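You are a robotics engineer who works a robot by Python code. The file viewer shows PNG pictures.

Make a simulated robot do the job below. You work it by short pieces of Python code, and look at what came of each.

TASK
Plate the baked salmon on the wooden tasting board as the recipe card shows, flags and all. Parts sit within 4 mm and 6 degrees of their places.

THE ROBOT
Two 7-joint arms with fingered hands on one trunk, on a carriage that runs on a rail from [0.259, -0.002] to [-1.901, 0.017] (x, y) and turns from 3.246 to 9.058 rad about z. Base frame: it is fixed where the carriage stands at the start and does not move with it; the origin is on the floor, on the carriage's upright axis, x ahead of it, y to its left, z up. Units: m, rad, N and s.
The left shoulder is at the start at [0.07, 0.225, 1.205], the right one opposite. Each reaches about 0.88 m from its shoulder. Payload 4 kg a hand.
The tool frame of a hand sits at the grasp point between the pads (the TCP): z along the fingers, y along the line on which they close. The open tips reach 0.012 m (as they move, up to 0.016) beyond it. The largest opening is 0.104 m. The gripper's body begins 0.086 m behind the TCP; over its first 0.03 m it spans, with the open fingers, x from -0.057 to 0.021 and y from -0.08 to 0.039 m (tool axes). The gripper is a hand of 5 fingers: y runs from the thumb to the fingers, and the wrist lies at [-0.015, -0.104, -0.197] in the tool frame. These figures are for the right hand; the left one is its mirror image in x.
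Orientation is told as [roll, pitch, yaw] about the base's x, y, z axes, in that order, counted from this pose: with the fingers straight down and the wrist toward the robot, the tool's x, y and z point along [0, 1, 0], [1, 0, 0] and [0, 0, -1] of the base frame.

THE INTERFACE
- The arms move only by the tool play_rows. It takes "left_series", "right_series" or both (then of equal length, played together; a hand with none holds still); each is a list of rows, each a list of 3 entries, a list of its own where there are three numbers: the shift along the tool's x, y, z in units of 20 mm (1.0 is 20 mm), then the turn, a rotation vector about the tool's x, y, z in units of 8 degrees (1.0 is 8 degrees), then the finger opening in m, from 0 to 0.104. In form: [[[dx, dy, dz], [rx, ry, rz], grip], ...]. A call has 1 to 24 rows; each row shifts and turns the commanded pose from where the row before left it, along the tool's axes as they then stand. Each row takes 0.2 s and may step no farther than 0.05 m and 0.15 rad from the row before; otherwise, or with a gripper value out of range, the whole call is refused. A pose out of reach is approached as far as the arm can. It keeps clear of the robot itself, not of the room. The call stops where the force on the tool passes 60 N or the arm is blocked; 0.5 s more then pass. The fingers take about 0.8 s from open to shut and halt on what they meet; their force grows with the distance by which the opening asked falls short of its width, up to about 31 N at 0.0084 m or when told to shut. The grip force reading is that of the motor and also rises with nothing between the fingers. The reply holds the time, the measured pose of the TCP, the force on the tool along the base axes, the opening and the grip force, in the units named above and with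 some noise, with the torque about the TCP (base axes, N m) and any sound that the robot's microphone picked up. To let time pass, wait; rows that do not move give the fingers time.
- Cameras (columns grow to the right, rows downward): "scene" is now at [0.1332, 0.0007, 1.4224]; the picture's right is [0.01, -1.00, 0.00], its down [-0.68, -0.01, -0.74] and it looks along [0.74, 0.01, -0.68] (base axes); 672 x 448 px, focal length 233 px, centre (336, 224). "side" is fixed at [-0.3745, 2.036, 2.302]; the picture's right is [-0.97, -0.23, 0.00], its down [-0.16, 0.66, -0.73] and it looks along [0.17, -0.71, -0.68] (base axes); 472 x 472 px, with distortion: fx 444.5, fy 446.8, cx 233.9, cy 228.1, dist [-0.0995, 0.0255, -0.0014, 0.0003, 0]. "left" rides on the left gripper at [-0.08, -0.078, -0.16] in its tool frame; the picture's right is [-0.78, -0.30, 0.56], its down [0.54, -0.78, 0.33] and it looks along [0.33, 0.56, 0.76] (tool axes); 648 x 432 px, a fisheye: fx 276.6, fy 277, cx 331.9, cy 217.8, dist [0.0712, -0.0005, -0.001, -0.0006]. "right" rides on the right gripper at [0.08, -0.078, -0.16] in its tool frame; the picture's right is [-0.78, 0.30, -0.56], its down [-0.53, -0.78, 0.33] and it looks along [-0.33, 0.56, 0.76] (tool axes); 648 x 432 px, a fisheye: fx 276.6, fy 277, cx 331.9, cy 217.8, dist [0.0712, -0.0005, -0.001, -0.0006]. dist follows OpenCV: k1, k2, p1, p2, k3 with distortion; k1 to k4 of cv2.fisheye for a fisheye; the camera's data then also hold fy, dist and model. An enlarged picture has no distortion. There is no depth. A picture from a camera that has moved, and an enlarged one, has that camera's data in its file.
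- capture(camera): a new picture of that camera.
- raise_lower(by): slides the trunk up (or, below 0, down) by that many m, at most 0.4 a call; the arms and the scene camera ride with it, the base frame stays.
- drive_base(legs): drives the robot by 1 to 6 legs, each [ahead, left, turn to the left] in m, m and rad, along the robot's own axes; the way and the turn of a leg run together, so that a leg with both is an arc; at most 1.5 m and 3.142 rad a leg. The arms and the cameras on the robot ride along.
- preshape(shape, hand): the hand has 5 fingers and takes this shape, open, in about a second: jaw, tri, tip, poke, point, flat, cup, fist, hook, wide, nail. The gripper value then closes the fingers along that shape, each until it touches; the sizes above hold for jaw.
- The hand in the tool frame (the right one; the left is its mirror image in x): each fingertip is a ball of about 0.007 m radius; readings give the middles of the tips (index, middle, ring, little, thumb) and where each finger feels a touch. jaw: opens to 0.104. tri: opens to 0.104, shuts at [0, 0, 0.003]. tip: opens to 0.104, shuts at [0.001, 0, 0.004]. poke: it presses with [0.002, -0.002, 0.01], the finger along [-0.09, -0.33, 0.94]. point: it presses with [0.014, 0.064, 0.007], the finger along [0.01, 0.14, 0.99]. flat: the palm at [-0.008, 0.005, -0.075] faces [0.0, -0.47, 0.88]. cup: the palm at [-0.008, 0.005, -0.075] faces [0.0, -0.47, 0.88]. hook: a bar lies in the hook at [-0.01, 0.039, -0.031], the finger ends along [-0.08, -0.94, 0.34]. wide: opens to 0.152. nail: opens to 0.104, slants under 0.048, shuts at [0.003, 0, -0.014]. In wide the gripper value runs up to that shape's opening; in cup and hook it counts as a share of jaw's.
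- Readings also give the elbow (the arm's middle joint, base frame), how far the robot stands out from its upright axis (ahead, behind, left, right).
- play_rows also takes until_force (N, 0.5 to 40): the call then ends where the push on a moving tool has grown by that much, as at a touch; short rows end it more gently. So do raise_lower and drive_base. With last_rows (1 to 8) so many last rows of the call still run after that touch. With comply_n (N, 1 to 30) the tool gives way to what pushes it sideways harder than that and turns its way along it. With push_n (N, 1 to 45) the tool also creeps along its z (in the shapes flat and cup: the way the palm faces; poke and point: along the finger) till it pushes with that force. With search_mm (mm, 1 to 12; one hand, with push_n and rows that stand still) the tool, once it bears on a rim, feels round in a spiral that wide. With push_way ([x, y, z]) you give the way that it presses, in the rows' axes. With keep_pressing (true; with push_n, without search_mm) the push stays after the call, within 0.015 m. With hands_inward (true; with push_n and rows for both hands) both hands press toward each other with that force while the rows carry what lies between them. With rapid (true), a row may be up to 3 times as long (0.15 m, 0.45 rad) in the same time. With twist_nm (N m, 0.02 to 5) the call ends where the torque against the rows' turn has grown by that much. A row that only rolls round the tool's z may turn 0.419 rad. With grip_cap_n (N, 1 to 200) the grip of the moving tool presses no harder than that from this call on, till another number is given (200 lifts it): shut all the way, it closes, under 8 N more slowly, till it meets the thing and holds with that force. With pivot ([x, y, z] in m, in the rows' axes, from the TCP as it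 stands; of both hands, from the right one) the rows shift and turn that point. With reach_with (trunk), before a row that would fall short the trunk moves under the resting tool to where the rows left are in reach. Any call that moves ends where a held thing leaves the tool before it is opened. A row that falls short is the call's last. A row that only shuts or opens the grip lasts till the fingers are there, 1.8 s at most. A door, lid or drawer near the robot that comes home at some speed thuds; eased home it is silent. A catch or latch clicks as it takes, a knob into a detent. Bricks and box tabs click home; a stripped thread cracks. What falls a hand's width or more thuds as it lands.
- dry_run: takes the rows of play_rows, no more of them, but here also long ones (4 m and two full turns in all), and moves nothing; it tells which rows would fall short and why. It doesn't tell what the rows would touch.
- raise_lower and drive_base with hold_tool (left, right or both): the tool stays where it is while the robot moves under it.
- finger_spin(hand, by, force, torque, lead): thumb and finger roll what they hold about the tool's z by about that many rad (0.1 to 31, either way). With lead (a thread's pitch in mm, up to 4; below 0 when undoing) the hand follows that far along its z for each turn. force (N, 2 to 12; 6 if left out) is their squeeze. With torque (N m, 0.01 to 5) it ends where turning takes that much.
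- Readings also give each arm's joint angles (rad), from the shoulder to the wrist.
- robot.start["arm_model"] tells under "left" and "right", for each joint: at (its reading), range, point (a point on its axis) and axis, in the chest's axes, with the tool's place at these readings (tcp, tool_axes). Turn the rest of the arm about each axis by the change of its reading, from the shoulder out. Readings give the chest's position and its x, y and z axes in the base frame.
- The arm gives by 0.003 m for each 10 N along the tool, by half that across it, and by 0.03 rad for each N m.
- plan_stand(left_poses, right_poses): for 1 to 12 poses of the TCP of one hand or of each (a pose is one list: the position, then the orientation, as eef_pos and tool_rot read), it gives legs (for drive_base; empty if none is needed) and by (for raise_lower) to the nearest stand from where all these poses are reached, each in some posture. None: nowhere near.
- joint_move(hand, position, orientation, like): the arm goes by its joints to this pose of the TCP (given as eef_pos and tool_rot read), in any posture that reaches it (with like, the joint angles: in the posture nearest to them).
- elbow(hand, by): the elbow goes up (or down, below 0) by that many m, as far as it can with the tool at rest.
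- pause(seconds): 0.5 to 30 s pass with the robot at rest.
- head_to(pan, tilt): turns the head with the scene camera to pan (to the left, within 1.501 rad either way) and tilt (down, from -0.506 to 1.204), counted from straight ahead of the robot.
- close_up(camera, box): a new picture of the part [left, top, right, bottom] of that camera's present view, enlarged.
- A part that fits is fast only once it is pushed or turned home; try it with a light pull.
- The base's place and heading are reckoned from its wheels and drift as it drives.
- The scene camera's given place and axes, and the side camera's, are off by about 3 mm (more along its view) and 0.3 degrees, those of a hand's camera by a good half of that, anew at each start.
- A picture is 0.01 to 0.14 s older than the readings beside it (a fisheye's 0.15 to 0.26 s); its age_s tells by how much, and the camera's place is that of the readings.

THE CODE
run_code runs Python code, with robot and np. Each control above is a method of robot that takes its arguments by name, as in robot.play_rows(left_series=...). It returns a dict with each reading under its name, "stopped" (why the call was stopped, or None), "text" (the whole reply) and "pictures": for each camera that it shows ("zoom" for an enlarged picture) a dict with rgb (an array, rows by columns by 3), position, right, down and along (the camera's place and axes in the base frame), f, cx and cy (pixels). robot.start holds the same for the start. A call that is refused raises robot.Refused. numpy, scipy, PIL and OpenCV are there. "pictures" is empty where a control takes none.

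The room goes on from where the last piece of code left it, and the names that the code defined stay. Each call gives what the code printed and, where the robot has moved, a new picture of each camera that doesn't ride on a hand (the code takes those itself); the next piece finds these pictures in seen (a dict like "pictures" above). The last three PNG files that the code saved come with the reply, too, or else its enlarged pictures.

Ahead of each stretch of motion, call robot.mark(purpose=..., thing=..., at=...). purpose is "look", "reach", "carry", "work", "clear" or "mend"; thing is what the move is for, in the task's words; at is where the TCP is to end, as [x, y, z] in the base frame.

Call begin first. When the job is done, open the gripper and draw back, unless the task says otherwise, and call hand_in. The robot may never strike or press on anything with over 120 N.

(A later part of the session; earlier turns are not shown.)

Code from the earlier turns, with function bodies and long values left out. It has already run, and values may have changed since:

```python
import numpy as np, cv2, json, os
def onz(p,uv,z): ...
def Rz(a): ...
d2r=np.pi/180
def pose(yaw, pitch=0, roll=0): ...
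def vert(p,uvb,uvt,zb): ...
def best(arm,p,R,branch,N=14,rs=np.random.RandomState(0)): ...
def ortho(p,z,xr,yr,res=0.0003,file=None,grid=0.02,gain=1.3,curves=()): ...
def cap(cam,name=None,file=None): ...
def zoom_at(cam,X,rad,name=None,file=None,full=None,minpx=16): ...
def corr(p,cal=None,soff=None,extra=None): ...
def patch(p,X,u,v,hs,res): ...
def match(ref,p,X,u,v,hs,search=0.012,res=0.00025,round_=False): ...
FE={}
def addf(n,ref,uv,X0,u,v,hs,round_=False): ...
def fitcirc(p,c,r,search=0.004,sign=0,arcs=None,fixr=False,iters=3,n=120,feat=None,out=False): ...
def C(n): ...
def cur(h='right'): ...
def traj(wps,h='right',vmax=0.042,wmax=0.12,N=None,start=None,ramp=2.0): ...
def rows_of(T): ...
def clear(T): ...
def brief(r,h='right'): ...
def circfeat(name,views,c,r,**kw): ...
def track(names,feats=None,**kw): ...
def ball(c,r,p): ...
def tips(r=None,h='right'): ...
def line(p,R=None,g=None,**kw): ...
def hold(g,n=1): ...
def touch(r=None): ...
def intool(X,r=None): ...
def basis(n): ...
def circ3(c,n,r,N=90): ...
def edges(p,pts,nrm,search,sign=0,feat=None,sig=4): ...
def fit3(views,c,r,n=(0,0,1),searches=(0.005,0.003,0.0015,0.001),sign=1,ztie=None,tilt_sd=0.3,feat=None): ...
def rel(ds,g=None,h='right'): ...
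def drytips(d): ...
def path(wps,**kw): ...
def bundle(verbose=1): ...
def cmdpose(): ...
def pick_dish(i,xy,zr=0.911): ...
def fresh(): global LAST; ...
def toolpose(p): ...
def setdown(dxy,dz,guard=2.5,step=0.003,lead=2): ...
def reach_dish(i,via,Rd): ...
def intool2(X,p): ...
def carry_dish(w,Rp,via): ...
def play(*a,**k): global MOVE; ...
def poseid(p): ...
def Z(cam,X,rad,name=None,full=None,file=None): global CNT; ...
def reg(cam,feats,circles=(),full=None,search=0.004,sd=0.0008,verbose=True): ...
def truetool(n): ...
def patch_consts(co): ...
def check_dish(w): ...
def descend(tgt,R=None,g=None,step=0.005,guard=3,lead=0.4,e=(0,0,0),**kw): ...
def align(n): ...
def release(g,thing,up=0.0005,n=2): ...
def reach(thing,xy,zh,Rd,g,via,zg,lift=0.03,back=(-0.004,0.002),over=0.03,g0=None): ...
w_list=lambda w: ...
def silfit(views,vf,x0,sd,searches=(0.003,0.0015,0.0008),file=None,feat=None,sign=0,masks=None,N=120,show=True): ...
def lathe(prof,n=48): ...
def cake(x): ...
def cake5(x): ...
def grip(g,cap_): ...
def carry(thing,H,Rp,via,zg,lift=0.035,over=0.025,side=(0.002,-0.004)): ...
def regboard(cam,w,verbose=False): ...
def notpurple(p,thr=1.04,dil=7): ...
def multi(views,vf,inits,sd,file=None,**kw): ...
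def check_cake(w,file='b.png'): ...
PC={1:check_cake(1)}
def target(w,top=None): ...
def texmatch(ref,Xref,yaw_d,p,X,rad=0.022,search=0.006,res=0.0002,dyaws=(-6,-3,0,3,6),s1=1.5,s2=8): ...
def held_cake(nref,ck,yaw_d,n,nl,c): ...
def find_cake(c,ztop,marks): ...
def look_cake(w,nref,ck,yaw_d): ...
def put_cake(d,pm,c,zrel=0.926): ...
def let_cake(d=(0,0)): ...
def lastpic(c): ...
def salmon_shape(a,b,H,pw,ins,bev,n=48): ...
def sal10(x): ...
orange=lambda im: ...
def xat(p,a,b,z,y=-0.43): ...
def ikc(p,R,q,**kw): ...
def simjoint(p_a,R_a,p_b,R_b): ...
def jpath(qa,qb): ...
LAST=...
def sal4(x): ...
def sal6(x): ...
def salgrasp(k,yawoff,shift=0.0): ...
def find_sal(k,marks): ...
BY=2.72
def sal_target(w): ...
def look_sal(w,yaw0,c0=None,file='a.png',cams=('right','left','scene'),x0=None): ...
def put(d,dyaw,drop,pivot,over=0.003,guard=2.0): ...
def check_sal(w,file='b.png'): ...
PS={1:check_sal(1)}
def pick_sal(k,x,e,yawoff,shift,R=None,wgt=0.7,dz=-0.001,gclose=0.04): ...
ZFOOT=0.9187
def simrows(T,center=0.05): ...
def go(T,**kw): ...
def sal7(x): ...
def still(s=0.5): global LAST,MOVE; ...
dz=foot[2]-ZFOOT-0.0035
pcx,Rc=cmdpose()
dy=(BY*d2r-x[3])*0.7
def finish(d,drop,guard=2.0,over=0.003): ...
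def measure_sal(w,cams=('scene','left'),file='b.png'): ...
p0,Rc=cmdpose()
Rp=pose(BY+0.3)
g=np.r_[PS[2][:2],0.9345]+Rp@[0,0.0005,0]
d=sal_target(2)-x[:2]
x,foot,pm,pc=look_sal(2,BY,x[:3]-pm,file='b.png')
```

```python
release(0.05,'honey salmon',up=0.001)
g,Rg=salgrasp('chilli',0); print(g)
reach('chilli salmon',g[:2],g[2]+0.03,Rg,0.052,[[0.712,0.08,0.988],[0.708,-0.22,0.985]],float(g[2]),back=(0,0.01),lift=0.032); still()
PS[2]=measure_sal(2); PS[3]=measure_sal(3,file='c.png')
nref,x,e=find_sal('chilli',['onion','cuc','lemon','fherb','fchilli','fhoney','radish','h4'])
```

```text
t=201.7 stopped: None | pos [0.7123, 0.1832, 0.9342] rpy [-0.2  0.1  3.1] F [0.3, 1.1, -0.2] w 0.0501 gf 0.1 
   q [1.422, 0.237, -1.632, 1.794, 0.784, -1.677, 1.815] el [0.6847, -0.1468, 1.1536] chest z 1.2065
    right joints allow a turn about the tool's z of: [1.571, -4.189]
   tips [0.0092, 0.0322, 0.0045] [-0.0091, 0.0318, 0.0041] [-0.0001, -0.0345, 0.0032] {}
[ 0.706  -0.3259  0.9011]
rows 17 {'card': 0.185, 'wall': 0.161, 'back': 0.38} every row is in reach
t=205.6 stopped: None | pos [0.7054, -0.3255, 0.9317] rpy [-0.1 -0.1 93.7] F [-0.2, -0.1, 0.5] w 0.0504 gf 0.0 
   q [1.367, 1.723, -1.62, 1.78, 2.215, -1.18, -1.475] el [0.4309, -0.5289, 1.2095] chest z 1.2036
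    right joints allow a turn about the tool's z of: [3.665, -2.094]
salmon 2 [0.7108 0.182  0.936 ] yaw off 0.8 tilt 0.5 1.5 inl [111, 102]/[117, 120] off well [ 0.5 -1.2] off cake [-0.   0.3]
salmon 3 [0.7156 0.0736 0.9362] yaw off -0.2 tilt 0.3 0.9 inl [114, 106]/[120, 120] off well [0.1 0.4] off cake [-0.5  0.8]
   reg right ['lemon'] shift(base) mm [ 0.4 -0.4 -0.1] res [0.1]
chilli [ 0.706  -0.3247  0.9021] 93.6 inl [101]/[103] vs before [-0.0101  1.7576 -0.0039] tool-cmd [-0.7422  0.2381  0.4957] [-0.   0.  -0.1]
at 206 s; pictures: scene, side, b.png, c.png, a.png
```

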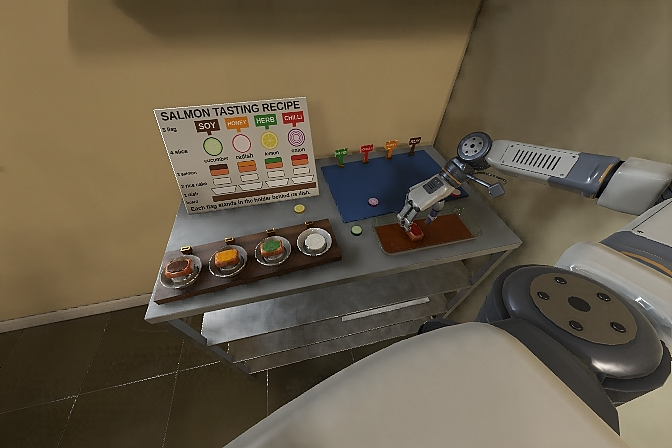

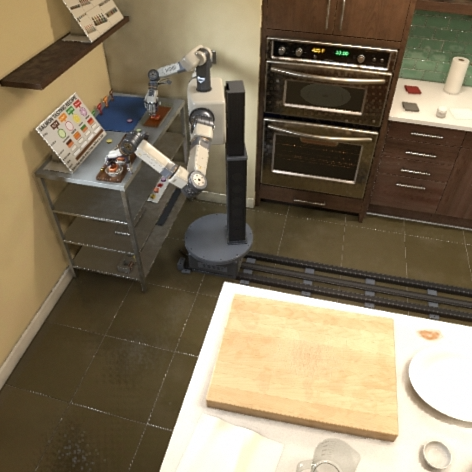

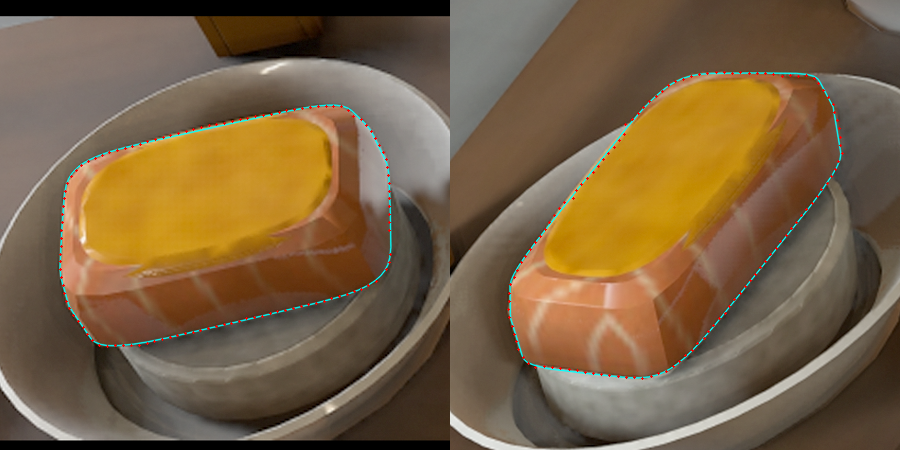

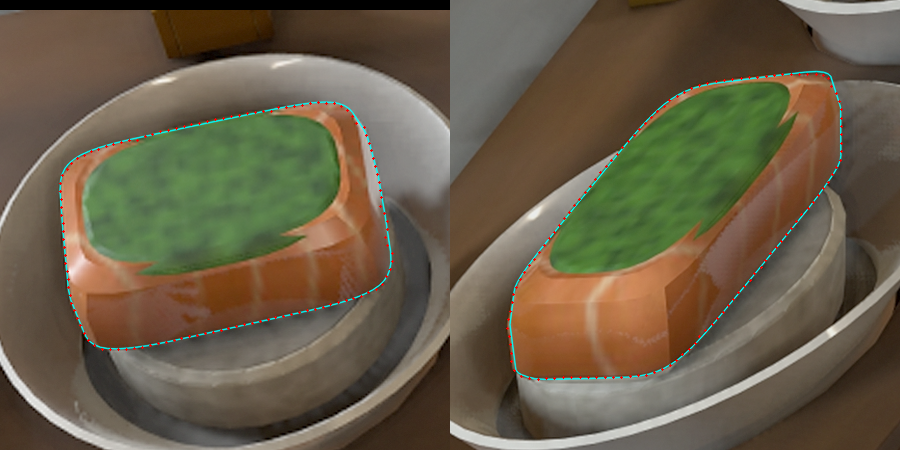

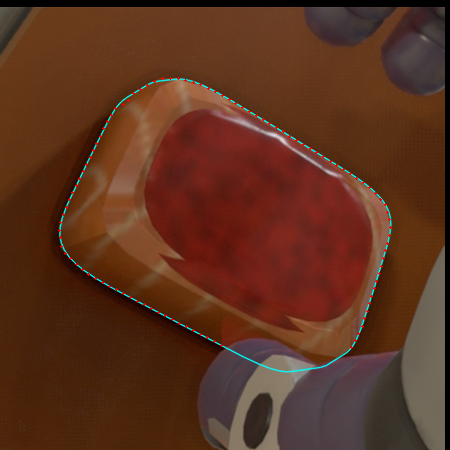

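```python
pick_sal('chilli',x,e,0,0.0,wgt=0.8,gclose=0.02)
Rp=pose(BY); H=np.r_[sal_target(4),0.941]+Rp@[0,0.0006,0]
carry('chilli salmon',H,Rp,[[0.712,-0.2,0.975]],0.934,lift=0.045,over=0.022,side=(0.0,-0.012)); still()
x,foot,pm,pc=look_sal(4,BY,np.array([0,0,0.0018]))
d=sal_target(4)-x[:2]; assert np.linalg.norm(d)<0.004 and abs(x[3]/d2r-BY)<3
r=put(d+0.2*(pm-pc)[:2],(BY*d2r-x[3])*0.7,foot[2]-0.9184,x[:3],over=0.004); still()
x,foot,pm,pc=look_sal(4,BY,x[:3]-pm,file='b.png')
```

```text
target [ 0.7066 -0.3247  0.9007] [ 0.0006  0.0014 -0.0304]
t=207.9 stopped: None | pos [0.7059, -0.326, 0.9014] rpy [ 0.1 -0.1 93.7] F [-0.8, -0.3, -0.1] w 0.0504 gf 0.0 
   q [1.321, 1.691, -1.67, 1.752, 2.229, -1.105, -1.534] el [0.4391, -0.5234, 1.2061] chest z 1.2036
    right joints allow a turn about the tool's z of: [0.873, -2.094]
   read-target mm [-0.7 -1.3  0.7]
t=209.3 stopped: None | pos [0.7059, -0.3261, 0.9014] rpy [-0.1  0.1 93.7] F [-0.4, -0.6, -0.4] w 0.0298 gf 7.9 
   q [1.321, 1.693, -1.67, 1.752, 2.229, -1.105, -1.534] el [0.4391, -0.5234, 1.2061] chest z 1.2036
    right_mean force: [0.13, -0.07, 0.24] / right_touch: [[0.0089, 0.0162, 0.0039], [-0.0089, 0.0175, 0.005], -, -, [-0.0001, -0.02, 0.0032]] / right joints allow a turn about the tool's z of: [0.873, -2.094]
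   tips [0.0089, 0.0211, 0.0034] [-0.0072, 0.0223, 0.004] [0.001, -0.0248, 0.0035] {'right_touch': [[0.0089, 0.0162, 0.0039], [-0.0089, 0.0175, 0.005], None, None, [-0.0001, -0.02, 0.0032]]}
rows 17 {'card': 0.187, 'wall': 0.162, 'back': 0.378} every row is in reach
t=213.1 stopped: None | pos [0.7221, -0.0371, 0.9416] rpy [ 0.2 -0.1  2.6] F [-0.2, -1.1, -0.9] w 0.0298 gf 7.6 
   q [1.264, 0.941, -1.471, 2.307, 0.691, -1.611, 1.614] el [0.6339, -0.3771, 1.1385] chest z 1.2041
    right_touch: [[0.0091, 0.0163, 0.0039], [-0.0078, 0.0161, 0.0042], -, -, [0.0012, -0.02, 0.0037]] / right joints allow a turn about the tool's z of: [1.396, -4.363]
   tips [0.0089, 0.0211, 0.0034] [-0.0081, 0.0218, 0.0039] [0.0007, -0.0253, 0.0028] {'right_touch': [[0.0091, 0.0163, 0.0039], [-0.0078, 0.0161, 0.0042], None, None, [0.0012, -0.02, 0.0037]]}
    pd3 n=120/120 rms=0.41 [-0.  -0.2]
   reg right ['h3', 'pd3'] shift(base) mm [ 0.   0.2 -0.2] res [0.1 0.1]
salmon [ 0.7219 -0.0362  0.9427] yaw 2.4 tilt -0.3 2.6 inl [62, 45, 72]/[66, 60, 78] rel tool [-0.2  0.8  0.8] tool-cmd [ 0.6  0.5 -0.2] foot z 0.9252 trim [-0.2 -1.6]
t=215.8 stopped: stopped in row 7 (right hand): the force on the tool changed by as much as was asked; the commanded pose now lies on the row's line, as far along as the tool got | pos [0.7212, -0.0391, 0.9337] rpy [ 0.2 -0.1  2.7] F [0.1, -0.2, 0.6] w 0.0302 gf 8.3 
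   q [1.246, 0.946, -1.48, 2.309, 0.67, -1.6, 1.618] el [0.6305, -0.3809, 1.1371] chest z 1.2041
    right_touch: [[0.0092, 0.0155, 0.0039], [-0.0084, 0.0159, 0.0041], -, -, [0.0009, -0.0194, 0.0031]] / right joints allow a turn about the tool's z of: [1.396, -4.363] / stopped in row 7 (right hand): the force on the tool changed by as much as was asked; the commanded pose now lies on the row's line, as far along as the tool got
   tips [0.0089, 0.0211, 0.0034] [-0.0081, 0.0218, 0.0039] [0.0007, -0.0253, 0.0028] {'right_touch': [[0.0092, 0.0155, 0.0039], [-0.0084, 0.0159, 0.0041], None, None, [0.0009, -0.0194, 0.0031]]}
    pd3 n=120/120 rms=0.35 [0.7 0.9]
   reg right ['h3', 'pd3'] shift(base) mm [-0.4 -0.7 -0.4] res [0. 0.]
salmon [ 0.7201 -0.0381  0.9359] yaw 2.4 tilt 0.4 2.5 inl [60, 55, 71]/[64, 74, 74] rel tool [-0.6  0.6  1.7] tool-cmd [ 0.1 -0.1  0.9] foot z 0.9185 trim [1.5 0.1]
at 216 s; pictures: scene, side, a.png, b.png
```

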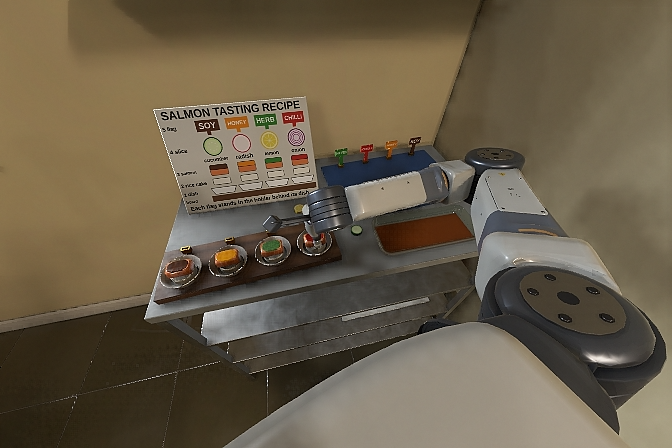

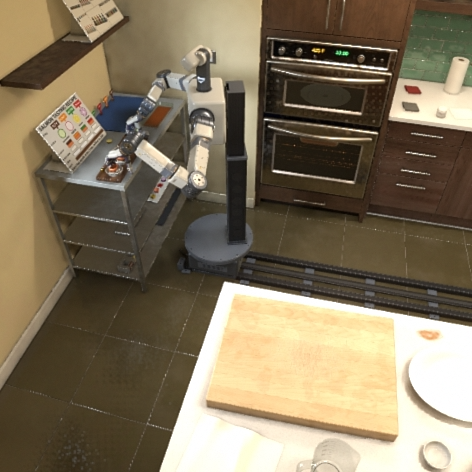

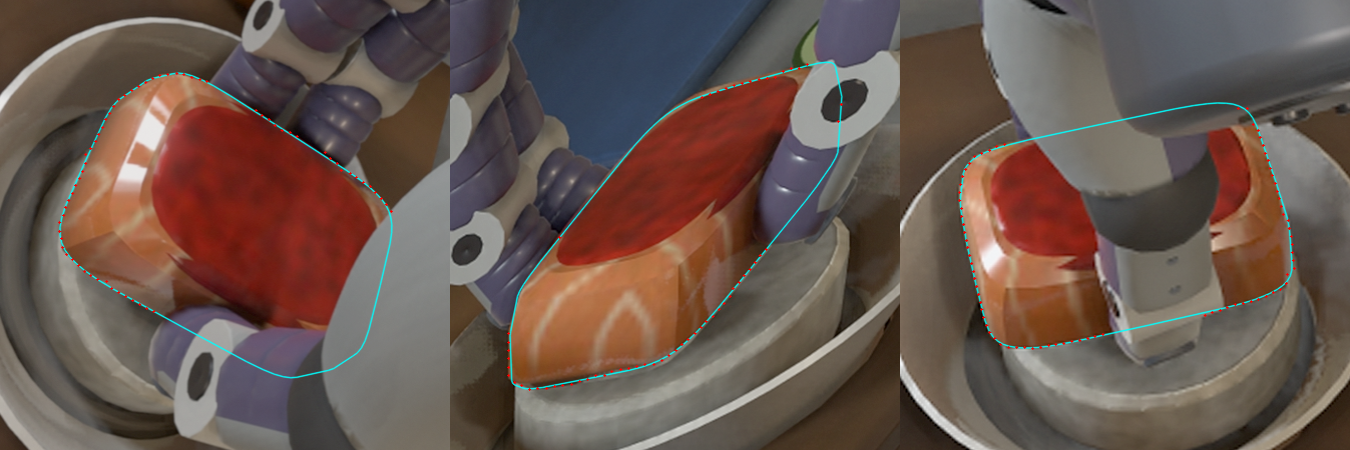

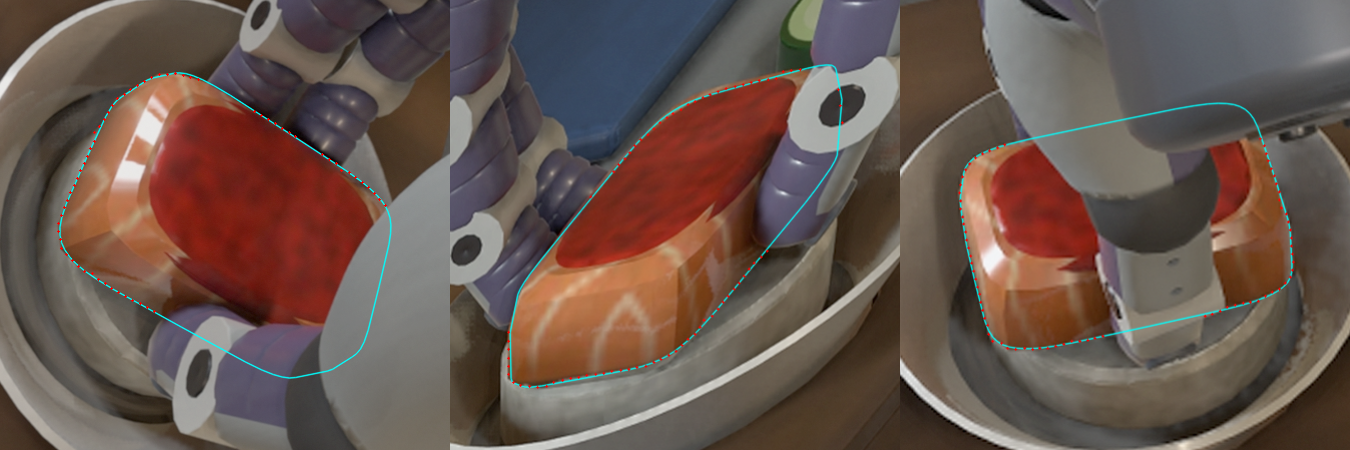

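```python
release(0.05,'chilli salmon',up=0.001); still()
def slice_(x): return lathe([(x[3],-x[4]),(x[3],0)])+x[:3]
fs=regboard('scene',4); fl=regboard('left',4); fr=regboard('right',4)
a=Z('scene',FE['cuc']['X'],0.03,None,fs); b=Z('left',FE['lemon']['X'],0.025,None,fl); c=Z('right',FE['lemon']['X'],0.03,None,fr)
x1,inf=silfit([C(a),C('R1cuc'),C('S_b2'),C('L0board')],slice_,np.r_[FE['cuc']['X'],.017,.009],[.002,.002,.001,.002,.004],file='a.png'); print(x1,inf)
x2,inf=silfit([C(b),C(c),C('S1lem'),C('R1lem')],slice_,np.r_[FE['lemon']['X'],.017,.009],[.002,.002,.001,.002,.004],file='b.png'); print(x2,inf)
x3,inf=silfit([C('S1b3'),C('R1oni'),C('S_m1')],slice_,np.r_[FE['onion']['X'],.017,.009],[.002,.002,.001,.002,.004]); print(x3,inf)
x4,inf=silfit([C('S1rad'),C('R1rad'),C('S_m2')],slice_,np.r_[FE['radish']['X'],.017,.009],[.002,.002,.001,.002,.004]); print(x4,inf)
```

```text
t=217.8 stopped: None | pos [0.7211, -0.0389, 0.9346] rpy [ 0.2 -0.1  2.7] F [-0.6, 0.1, 0.3] w 0.0497 gf 0.0 
   q [1.248, 0.948, -1.478, 2.311, 0.672, -1.6, 1.618] el [0.6313, -0.3805, 1.1385] chest z 1.2041
    right joints allow a turn about the tool's z of: [1.396, -4.363]
   tips [0.0099, 0.032, 0.0034] [-0.0073, 0.032, 0.004] [-0.0009, -0.0334, 0.0032] {}
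[ 0.7575 -0.1676  0.887   0.0156  0.0103] inl [95, 78, 90, 91]/[116, 110, 120, 120]
[ 0.8857 -0.0137  0.8871  0.0166  0.0084] inl [105, 102, 101, 94]/[120, 120, 120, 120]
[ 0.8538 -0.2527  0.8958  0.0157  0.0104] inl [97, 96, 94]/[120, 120, 120]
[ 0.8354 -0.5421  0.8945  0.017   0.008 ] inl [108, 108, 102]/[120, 120, 120]
at 218 s; pictures: scene, side, a.png, b.png
```

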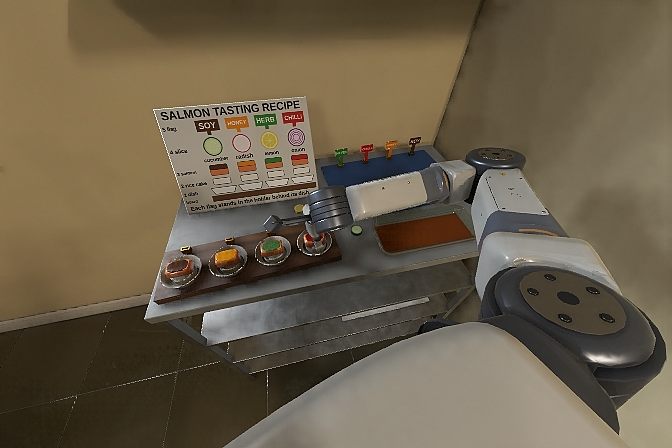

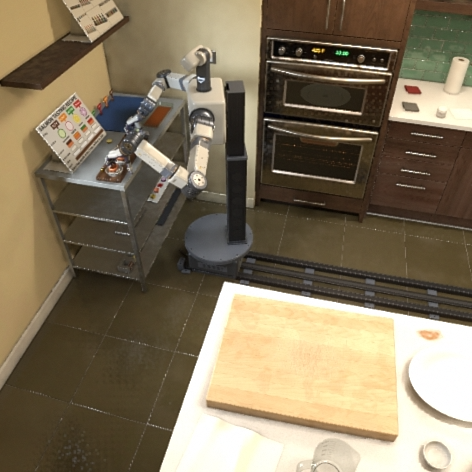

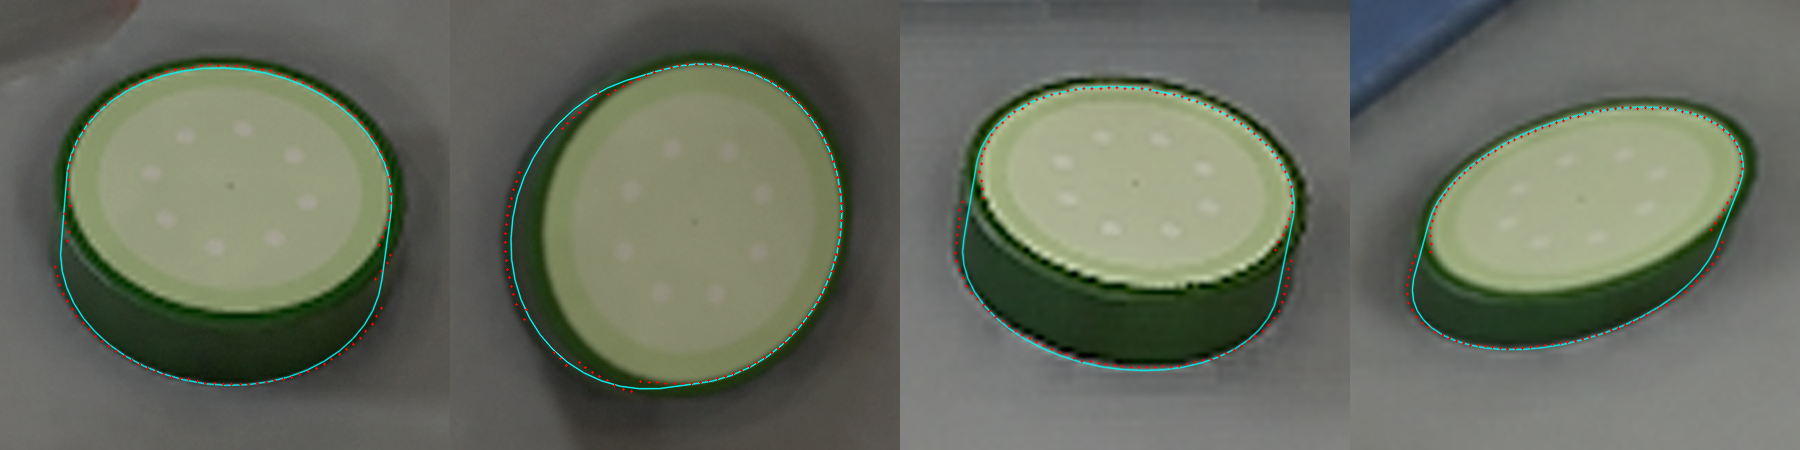

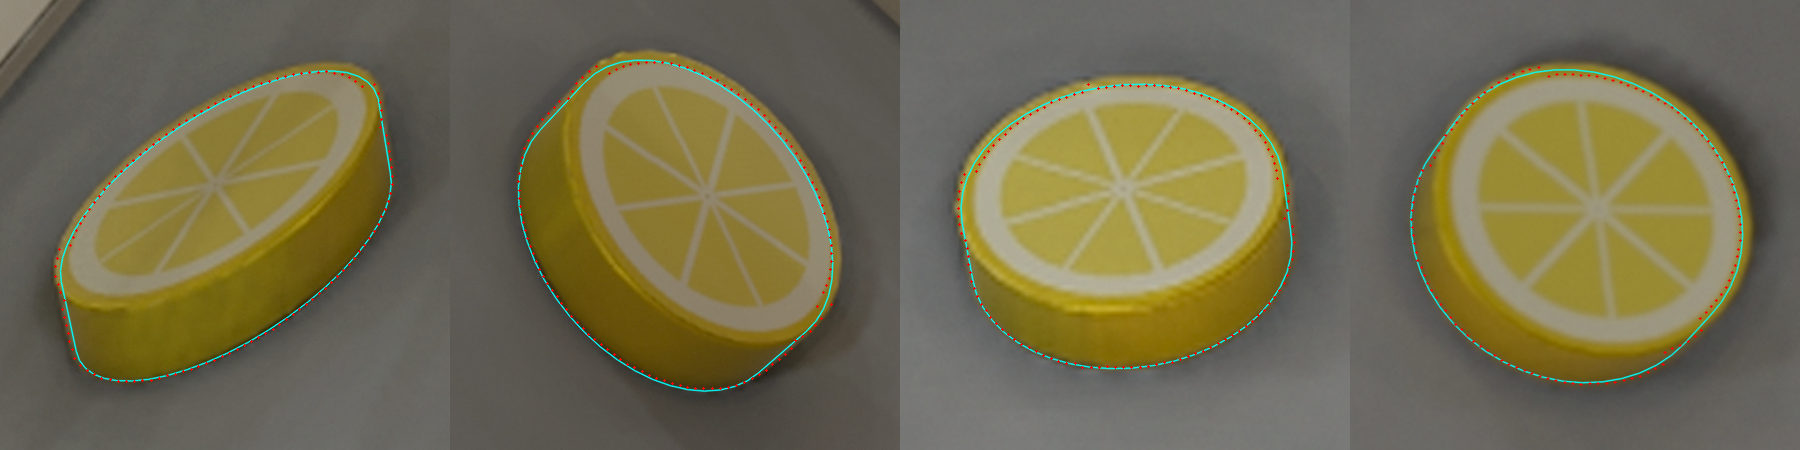

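```python
import inspect
for k in ['lemon','onion','cuc','radish','h1','h4','fherb','fsoy']:
    f=FE[k]; print(k,{a:(np.round(b,4).tolist() if isinstance(b,np.ndarray) and b.size<10 else (list(b.keys())[:8] if isinstance(b,dict) else (b if not isinstance(b,np.ndarray) else b.shape))) for a,b in f.items()})
print(LAST['text'])
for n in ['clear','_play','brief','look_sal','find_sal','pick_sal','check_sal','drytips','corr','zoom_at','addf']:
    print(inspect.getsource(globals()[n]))
s=cap('scene',file='a.png'); r_=cap('right',file='b.png'); l_=cap('left',file='c.png')
```

```text
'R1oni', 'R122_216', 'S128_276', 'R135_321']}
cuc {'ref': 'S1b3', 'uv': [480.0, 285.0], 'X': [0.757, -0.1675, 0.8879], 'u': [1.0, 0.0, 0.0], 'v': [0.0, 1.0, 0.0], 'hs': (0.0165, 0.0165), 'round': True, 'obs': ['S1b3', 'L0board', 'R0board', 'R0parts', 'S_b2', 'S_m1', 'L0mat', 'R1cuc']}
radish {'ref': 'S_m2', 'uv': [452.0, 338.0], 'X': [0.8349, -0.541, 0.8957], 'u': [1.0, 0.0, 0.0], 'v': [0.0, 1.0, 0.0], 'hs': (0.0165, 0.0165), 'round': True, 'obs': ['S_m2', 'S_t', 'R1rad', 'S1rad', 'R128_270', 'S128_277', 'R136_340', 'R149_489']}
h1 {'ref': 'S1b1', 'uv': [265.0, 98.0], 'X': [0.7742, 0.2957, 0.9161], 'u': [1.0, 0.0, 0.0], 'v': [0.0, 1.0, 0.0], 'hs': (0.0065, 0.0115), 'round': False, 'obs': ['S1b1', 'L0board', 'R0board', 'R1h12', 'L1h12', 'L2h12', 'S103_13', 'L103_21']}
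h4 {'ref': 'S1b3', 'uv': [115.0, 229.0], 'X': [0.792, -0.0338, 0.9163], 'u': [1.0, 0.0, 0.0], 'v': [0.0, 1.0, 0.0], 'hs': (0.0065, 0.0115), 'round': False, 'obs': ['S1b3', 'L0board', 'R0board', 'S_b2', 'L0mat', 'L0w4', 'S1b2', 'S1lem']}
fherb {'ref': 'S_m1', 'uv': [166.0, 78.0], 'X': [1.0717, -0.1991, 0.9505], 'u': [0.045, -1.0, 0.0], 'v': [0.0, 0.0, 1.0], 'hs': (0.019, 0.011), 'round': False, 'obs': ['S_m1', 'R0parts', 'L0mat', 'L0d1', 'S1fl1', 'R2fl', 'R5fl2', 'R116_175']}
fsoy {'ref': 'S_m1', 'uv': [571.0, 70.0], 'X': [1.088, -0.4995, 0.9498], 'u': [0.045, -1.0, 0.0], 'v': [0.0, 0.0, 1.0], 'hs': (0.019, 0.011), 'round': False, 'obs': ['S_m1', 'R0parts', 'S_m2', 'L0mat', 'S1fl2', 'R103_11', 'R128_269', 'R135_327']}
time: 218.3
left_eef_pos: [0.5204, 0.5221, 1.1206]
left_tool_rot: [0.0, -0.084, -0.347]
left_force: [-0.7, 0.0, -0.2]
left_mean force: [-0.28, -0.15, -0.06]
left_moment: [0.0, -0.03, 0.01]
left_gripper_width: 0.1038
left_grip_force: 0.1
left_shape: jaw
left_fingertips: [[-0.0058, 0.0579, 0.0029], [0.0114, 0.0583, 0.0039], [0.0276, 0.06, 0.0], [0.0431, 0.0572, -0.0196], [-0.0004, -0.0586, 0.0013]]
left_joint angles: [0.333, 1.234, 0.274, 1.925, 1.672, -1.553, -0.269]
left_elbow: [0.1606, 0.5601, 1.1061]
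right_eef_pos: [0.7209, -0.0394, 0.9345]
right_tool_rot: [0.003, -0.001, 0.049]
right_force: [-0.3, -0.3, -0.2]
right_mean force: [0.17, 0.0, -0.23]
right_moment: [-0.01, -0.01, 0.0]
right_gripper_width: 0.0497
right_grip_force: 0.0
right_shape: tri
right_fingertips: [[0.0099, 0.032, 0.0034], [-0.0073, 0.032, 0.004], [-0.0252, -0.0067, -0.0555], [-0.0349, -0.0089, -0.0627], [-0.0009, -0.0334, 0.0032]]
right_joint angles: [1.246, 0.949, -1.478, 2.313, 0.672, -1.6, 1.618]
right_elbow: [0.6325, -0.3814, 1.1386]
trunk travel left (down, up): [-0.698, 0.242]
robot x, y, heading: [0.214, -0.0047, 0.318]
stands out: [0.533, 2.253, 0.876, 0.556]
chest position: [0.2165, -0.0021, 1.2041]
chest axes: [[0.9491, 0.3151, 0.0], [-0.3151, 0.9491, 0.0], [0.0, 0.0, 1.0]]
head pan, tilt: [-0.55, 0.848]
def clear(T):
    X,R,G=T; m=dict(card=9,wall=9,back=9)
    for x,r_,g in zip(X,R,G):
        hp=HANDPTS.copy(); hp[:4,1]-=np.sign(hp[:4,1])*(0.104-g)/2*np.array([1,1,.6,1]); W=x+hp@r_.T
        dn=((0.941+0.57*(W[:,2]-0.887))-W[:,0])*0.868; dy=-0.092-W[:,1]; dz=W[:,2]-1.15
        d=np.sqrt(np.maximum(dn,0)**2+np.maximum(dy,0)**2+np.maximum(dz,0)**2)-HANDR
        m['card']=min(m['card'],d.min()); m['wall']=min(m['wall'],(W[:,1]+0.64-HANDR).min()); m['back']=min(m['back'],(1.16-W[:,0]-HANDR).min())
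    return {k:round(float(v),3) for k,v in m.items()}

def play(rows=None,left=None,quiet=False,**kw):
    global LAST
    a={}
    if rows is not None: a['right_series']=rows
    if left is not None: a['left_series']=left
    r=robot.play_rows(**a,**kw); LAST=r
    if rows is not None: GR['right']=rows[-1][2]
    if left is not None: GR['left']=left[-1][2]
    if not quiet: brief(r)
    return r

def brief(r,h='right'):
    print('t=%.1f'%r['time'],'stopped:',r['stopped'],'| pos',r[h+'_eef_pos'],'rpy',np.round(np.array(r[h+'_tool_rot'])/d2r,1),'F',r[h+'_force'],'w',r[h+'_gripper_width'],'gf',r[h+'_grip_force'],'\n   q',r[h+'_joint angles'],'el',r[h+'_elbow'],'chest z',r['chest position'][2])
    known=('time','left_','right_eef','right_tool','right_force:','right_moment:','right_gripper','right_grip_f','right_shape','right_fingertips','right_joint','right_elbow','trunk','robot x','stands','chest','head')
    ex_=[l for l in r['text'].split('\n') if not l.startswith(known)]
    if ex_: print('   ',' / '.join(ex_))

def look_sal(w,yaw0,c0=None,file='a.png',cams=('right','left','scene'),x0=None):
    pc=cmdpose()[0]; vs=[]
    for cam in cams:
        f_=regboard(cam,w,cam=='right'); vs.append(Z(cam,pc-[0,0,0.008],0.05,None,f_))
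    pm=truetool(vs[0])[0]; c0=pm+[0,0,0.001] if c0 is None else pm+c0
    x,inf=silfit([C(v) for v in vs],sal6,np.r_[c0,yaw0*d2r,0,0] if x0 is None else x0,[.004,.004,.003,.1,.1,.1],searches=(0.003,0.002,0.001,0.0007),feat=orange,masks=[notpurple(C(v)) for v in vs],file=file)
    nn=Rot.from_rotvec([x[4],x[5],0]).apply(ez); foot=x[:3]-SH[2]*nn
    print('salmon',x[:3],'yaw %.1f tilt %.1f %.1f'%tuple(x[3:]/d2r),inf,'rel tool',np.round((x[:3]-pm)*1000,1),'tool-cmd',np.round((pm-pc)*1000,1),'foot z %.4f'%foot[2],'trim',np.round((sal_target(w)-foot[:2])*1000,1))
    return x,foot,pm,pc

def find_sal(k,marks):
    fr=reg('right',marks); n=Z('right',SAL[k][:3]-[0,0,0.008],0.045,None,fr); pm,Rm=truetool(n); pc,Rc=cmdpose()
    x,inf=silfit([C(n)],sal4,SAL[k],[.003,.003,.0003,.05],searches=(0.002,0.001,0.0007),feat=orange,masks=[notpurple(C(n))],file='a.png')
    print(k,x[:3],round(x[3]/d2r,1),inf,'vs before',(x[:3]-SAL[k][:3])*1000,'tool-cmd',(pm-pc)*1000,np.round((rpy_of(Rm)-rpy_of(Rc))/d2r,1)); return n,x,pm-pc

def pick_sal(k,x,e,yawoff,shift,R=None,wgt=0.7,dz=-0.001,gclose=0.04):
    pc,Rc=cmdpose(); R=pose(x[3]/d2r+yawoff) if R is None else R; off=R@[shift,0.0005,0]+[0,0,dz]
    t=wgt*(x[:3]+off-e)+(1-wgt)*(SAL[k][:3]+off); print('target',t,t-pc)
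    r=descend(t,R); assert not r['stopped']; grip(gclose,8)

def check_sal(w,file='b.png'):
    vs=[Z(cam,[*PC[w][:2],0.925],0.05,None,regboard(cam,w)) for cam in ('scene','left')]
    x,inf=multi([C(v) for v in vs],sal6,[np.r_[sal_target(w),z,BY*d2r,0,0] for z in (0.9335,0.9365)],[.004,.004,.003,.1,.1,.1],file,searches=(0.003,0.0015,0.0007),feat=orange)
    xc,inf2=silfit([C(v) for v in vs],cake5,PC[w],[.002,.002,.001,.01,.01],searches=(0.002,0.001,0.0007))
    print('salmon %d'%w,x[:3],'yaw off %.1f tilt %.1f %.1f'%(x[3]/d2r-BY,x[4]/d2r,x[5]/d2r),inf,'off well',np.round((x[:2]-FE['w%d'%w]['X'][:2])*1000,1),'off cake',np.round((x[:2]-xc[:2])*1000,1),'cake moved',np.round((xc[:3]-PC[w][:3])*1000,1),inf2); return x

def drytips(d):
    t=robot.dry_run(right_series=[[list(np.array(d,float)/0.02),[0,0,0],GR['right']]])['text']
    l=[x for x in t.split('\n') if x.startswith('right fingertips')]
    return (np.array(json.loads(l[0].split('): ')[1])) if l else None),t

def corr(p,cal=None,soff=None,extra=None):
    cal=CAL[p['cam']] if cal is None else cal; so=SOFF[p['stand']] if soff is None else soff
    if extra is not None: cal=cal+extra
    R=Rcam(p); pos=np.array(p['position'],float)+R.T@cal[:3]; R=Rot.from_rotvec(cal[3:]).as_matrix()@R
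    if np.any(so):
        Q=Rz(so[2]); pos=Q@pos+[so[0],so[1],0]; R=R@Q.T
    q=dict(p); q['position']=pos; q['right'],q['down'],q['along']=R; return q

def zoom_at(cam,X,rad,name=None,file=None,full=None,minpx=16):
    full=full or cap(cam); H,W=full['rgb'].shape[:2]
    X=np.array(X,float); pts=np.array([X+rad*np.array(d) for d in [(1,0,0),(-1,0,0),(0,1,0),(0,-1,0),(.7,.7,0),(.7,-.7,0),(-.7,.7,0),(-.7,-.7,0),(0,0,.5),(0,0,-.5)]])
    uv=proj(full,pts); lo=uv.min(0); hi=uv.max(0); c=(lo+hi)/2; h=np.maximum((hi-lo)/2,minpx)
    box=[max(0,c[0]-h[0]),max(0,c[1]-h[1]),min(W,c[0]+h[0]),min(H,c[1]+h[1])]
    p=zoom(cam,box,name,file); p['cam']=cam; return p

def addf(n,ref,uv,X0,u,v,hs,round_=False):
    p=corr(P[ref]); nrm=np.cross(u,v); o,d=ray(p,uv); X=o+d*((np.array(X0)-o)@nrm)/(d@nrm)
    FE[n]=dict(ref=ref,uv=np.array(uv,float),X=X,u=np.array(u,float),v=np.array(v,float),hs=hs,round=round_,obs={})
at 218 s; pictures: a.png, b.png, c.png
```

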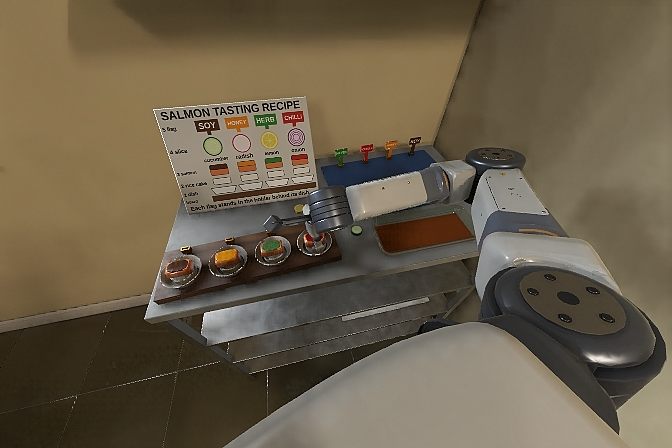

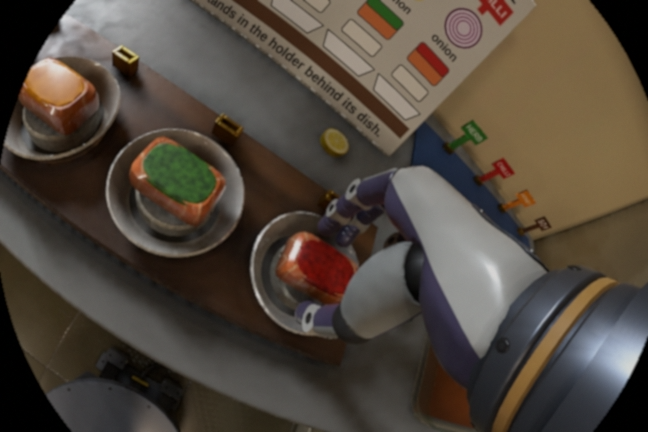

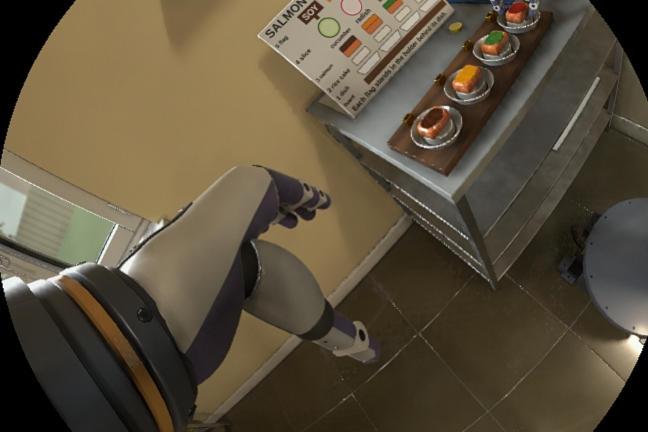

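```python
X=FE['cuc']['X']
r=reach('cucumber slice',X[:2],0.899,pose(3),0.05,[[0.735,-0.095,0.982]],0.8905,lift=0.035,back=(-0.001,0.004),over=0.035)
still()
PS[4]=measure_sal(4,cams=('scene','left','right'))
fr=reg('right',['h3','h4','lemon','c_cuc','c_rice','onion'],[('pd4',.046,dict(sign=1))]); n=Z('right',X,0.04,None,fr,file='a.png'); 
ns=Z('scene',X,0.05,None,regboard('scene',4),file='c.png')
pm,Rm=truetool(n); print(pm-cmdpose()[0])
```

```text
rows 8 {'card': 0.144, 'wall': 0.402, 'back': 0.344} every row is in reach
t=220.6 stopped: None | pos [0.7564, -0.167, 0.8994] rpy [ 0.2 -0.1  2.8] F [0.6, -0.8, 0.0] w 0.0497 gf 0.0 
   q [1.093, 1.358, -1.44, 2.264, 0.63, -1.192, 1.391] el [0.5336, -0.4786, 1.1615] chest z 1.2041
    right joints allow a turn about the tool's z of: [1.745, -4.014]
salmon 4 [ 0.7202 -0.0382  0.9359] yaw off 0.1 tilt 0.5 0.9 inl [110, 103, 108]/[120, 120, 119] off well [-0.7 -1.3] off cake [-0.8  0.7]
    pd4 n=120/120 rms=0.35 [0.1 0.1]
   reg right ['h3', 'h4', 'lemon', 'pd4'] shift(base) mm [-1.1 -0.4 -0.4] res [0.1 0.  0.  0. ]
[-0.0006 -0.0007  0.0001]
at 221 s; pictures: scene, side, b.png, a.png, c.png
```

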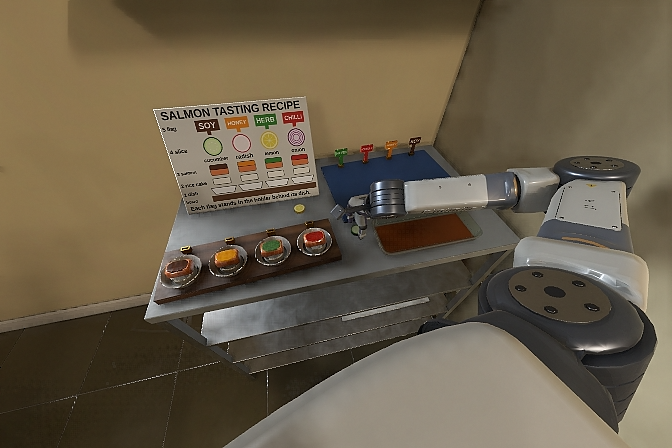

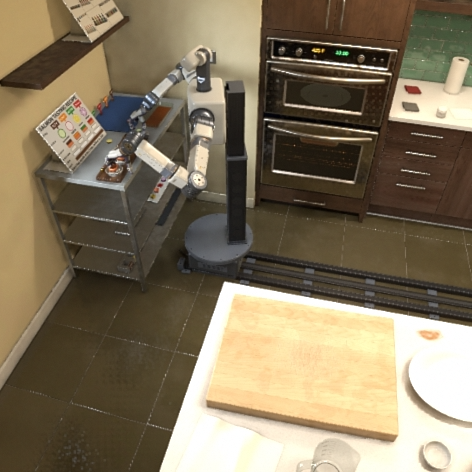

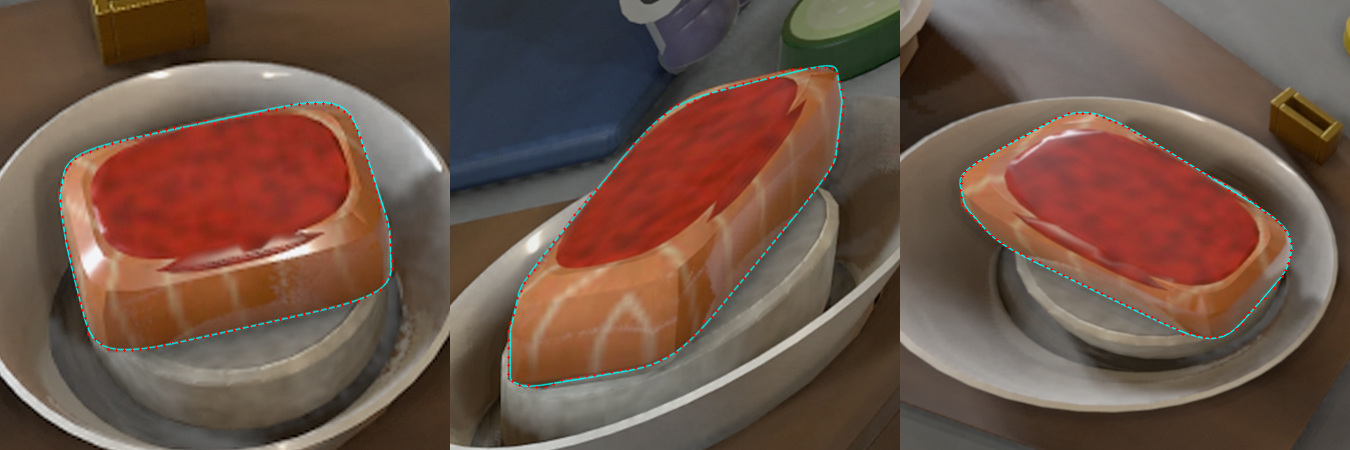

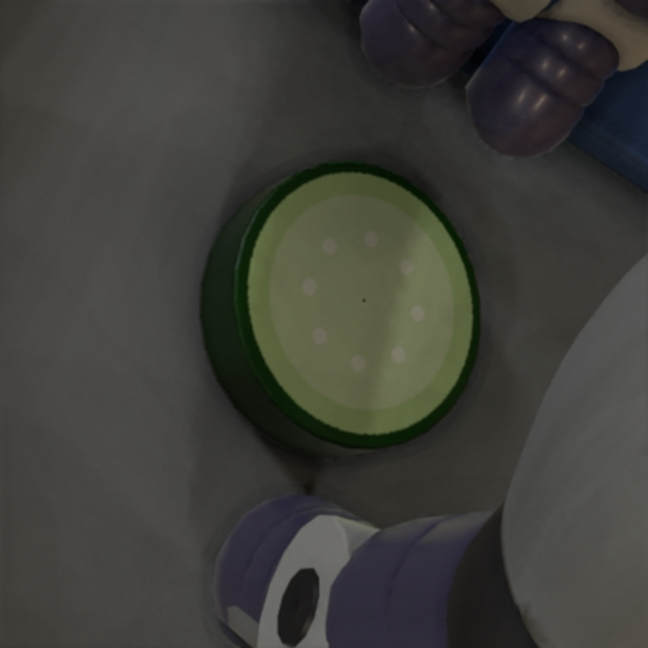

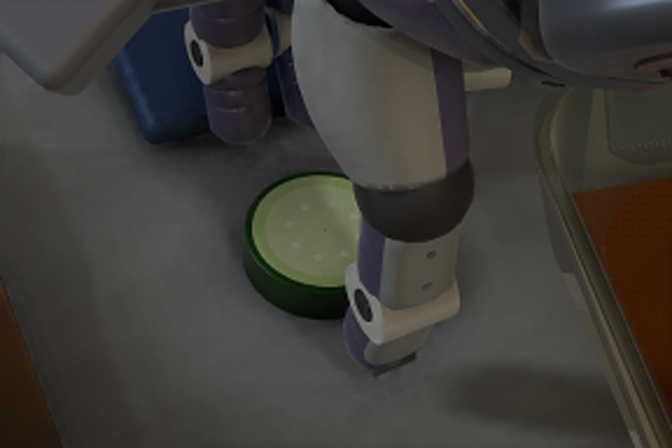

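```python
nl=Z('left',X,0.04,None,regboard('left',4))
green=lambda im:(np.log(im[...,1]+8)-0.5*np.log(im[...,0]+8)-0.5*np.log(im[...,2]+8))[...,None]*1.0
vs=[C(n),C(ns),C(nl)]
x,inf=silfit(vs,slice_,np.r_[X,0.017,0.009],[.002,.002,.002,.002,.003],searches=(0.002,0.001,0.0006),file='b.png',masks=[notpurple(v) for v in vs])
print(x,inf)
for uv in [(152,141),(205,133),(275,122)]: print(onz(C(ns),uv,0.8795))
for uv in [(570,152),(640,190)]: print(onz(C(n),uv,0.8795))
ortho(C(lastpic('S')),0.8795,(0.72,0.84),(-0.23,-0.12),res=0.0002,file='a.png',grid=0.01,gain=1.6);
```

```text
[ 0.757  -0.1675  0.8872  0.0163  0.0091] inl [93, 70, 88]/[116, 78, 99]
[ 0.7971 -0.1406  0.8795]
[ 0.7967 -0.1526  0.8795]
[ 0.7963 -0.1685  0.8795]
[ 0.7974 -0.192   0.8795]
[ 0.7992 -0.2048  0.8795]
at 221 s; pictures: b.png, a.png
```

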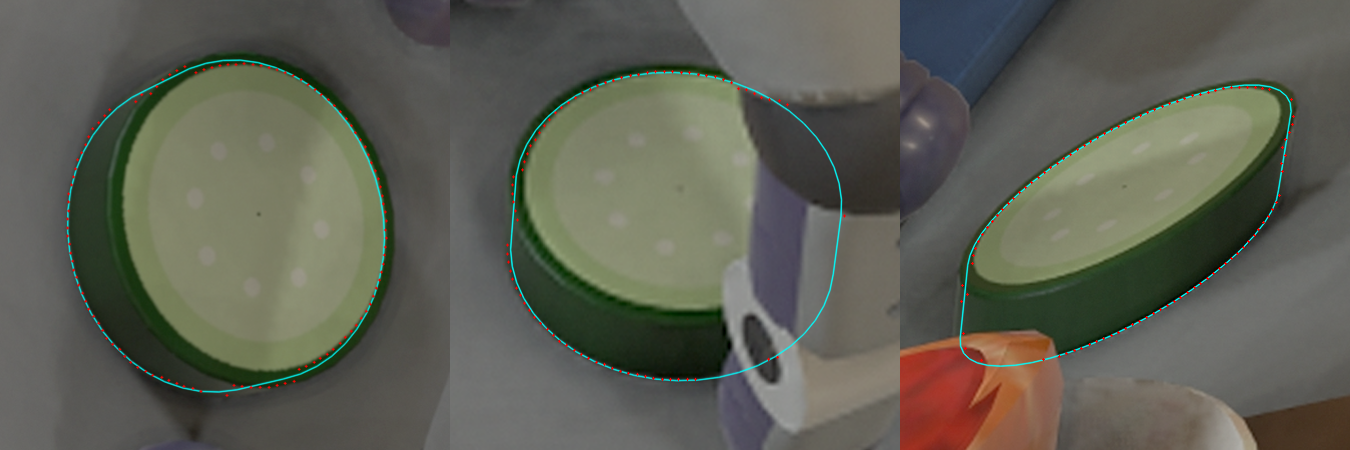

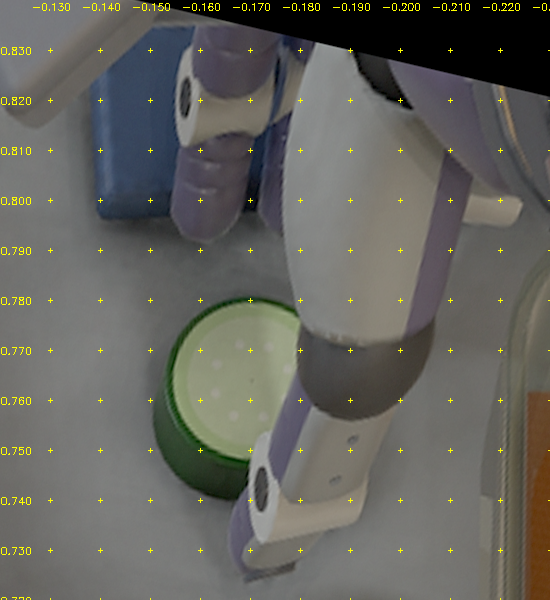

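```python
e=0.5*(pm-cmdpose()[0])
r=descend([0.757,-0.1680,0.8892],g=0.043,step=0.003,guard=2,e=e); touch()
```

```text
t=222.8 stopped: stopped in row 5 (right hand): the force on the tool changed by as much as was asked; the commanded pose now lies on the row's line, as far along as the tool got | pos [0.7567, -0.1665, 0.8915] rpy [ 0.2 -0.1  2.7] F [0.0, 0.1, -0.1] w 0.0431 gf 0.1 
   q [1.154, 1.354, -1.522, 2.257, 0.618, -1.176, 1.412] el [0.5375, -0.4757, 1.1629] chest z 1.2014
    right joints allow a turn about the tool's z of: [1.745, -4.014] / stopped in row 5 (right hand): the force on the tool changed by as much as was asked; the commanded pose now lies on the row's line, as far along as the tool got
   read-target mm [-0.3  1.5  2.3]
   tips [0.0088, 0.0288, 0.0041] [-0.008, 0.0279, 0.0045] [-0.0005, -0.0283, 0.0031] {}
at 223 s; pictures: scene, side
```

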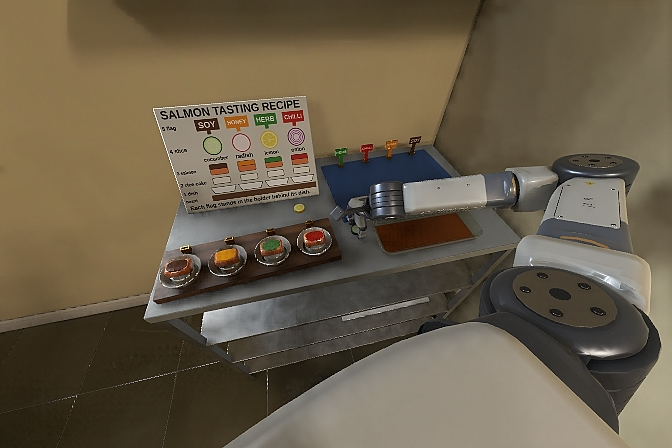

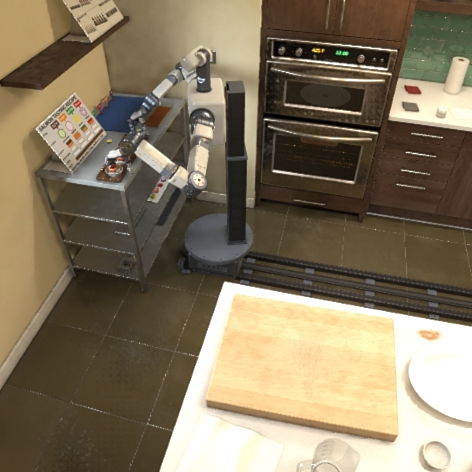

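```python
print(cmdpose()[0])
fr=reg('right',['h3','h4','lemon','c_cuc','c_rice','onion'],[('pd4',.046,dict(sign=1))]); n=Z('right',X,0.04,None,fr,file='a.png'); 
ns=Z('scene',X,0.05,None,regboard('scene',4),file='c.png'); nl=Z('left',X,0.04,None,regboard('left',4),file='b.png')
pm,Rm=truetool(n); print(pm,pm-cmdpose()[0])
```

```text
[ 0.757  -0.1676  0.8919]
    pd4 n=115/120 rms=0.58 [-0.4  0.5]
   reg right ['h3', 'h4', 'lemon', 'pd4'] shift(base) mm [ 0.5 -0.2 -0.8] res [0.  0.  0.2 0.2]
[ 0.7567 -0.1677  0.8927] [-0.0003 -0.0001  0.0008]
at 223 s; pictures: scene, side, a.png, c.png, b.png
```

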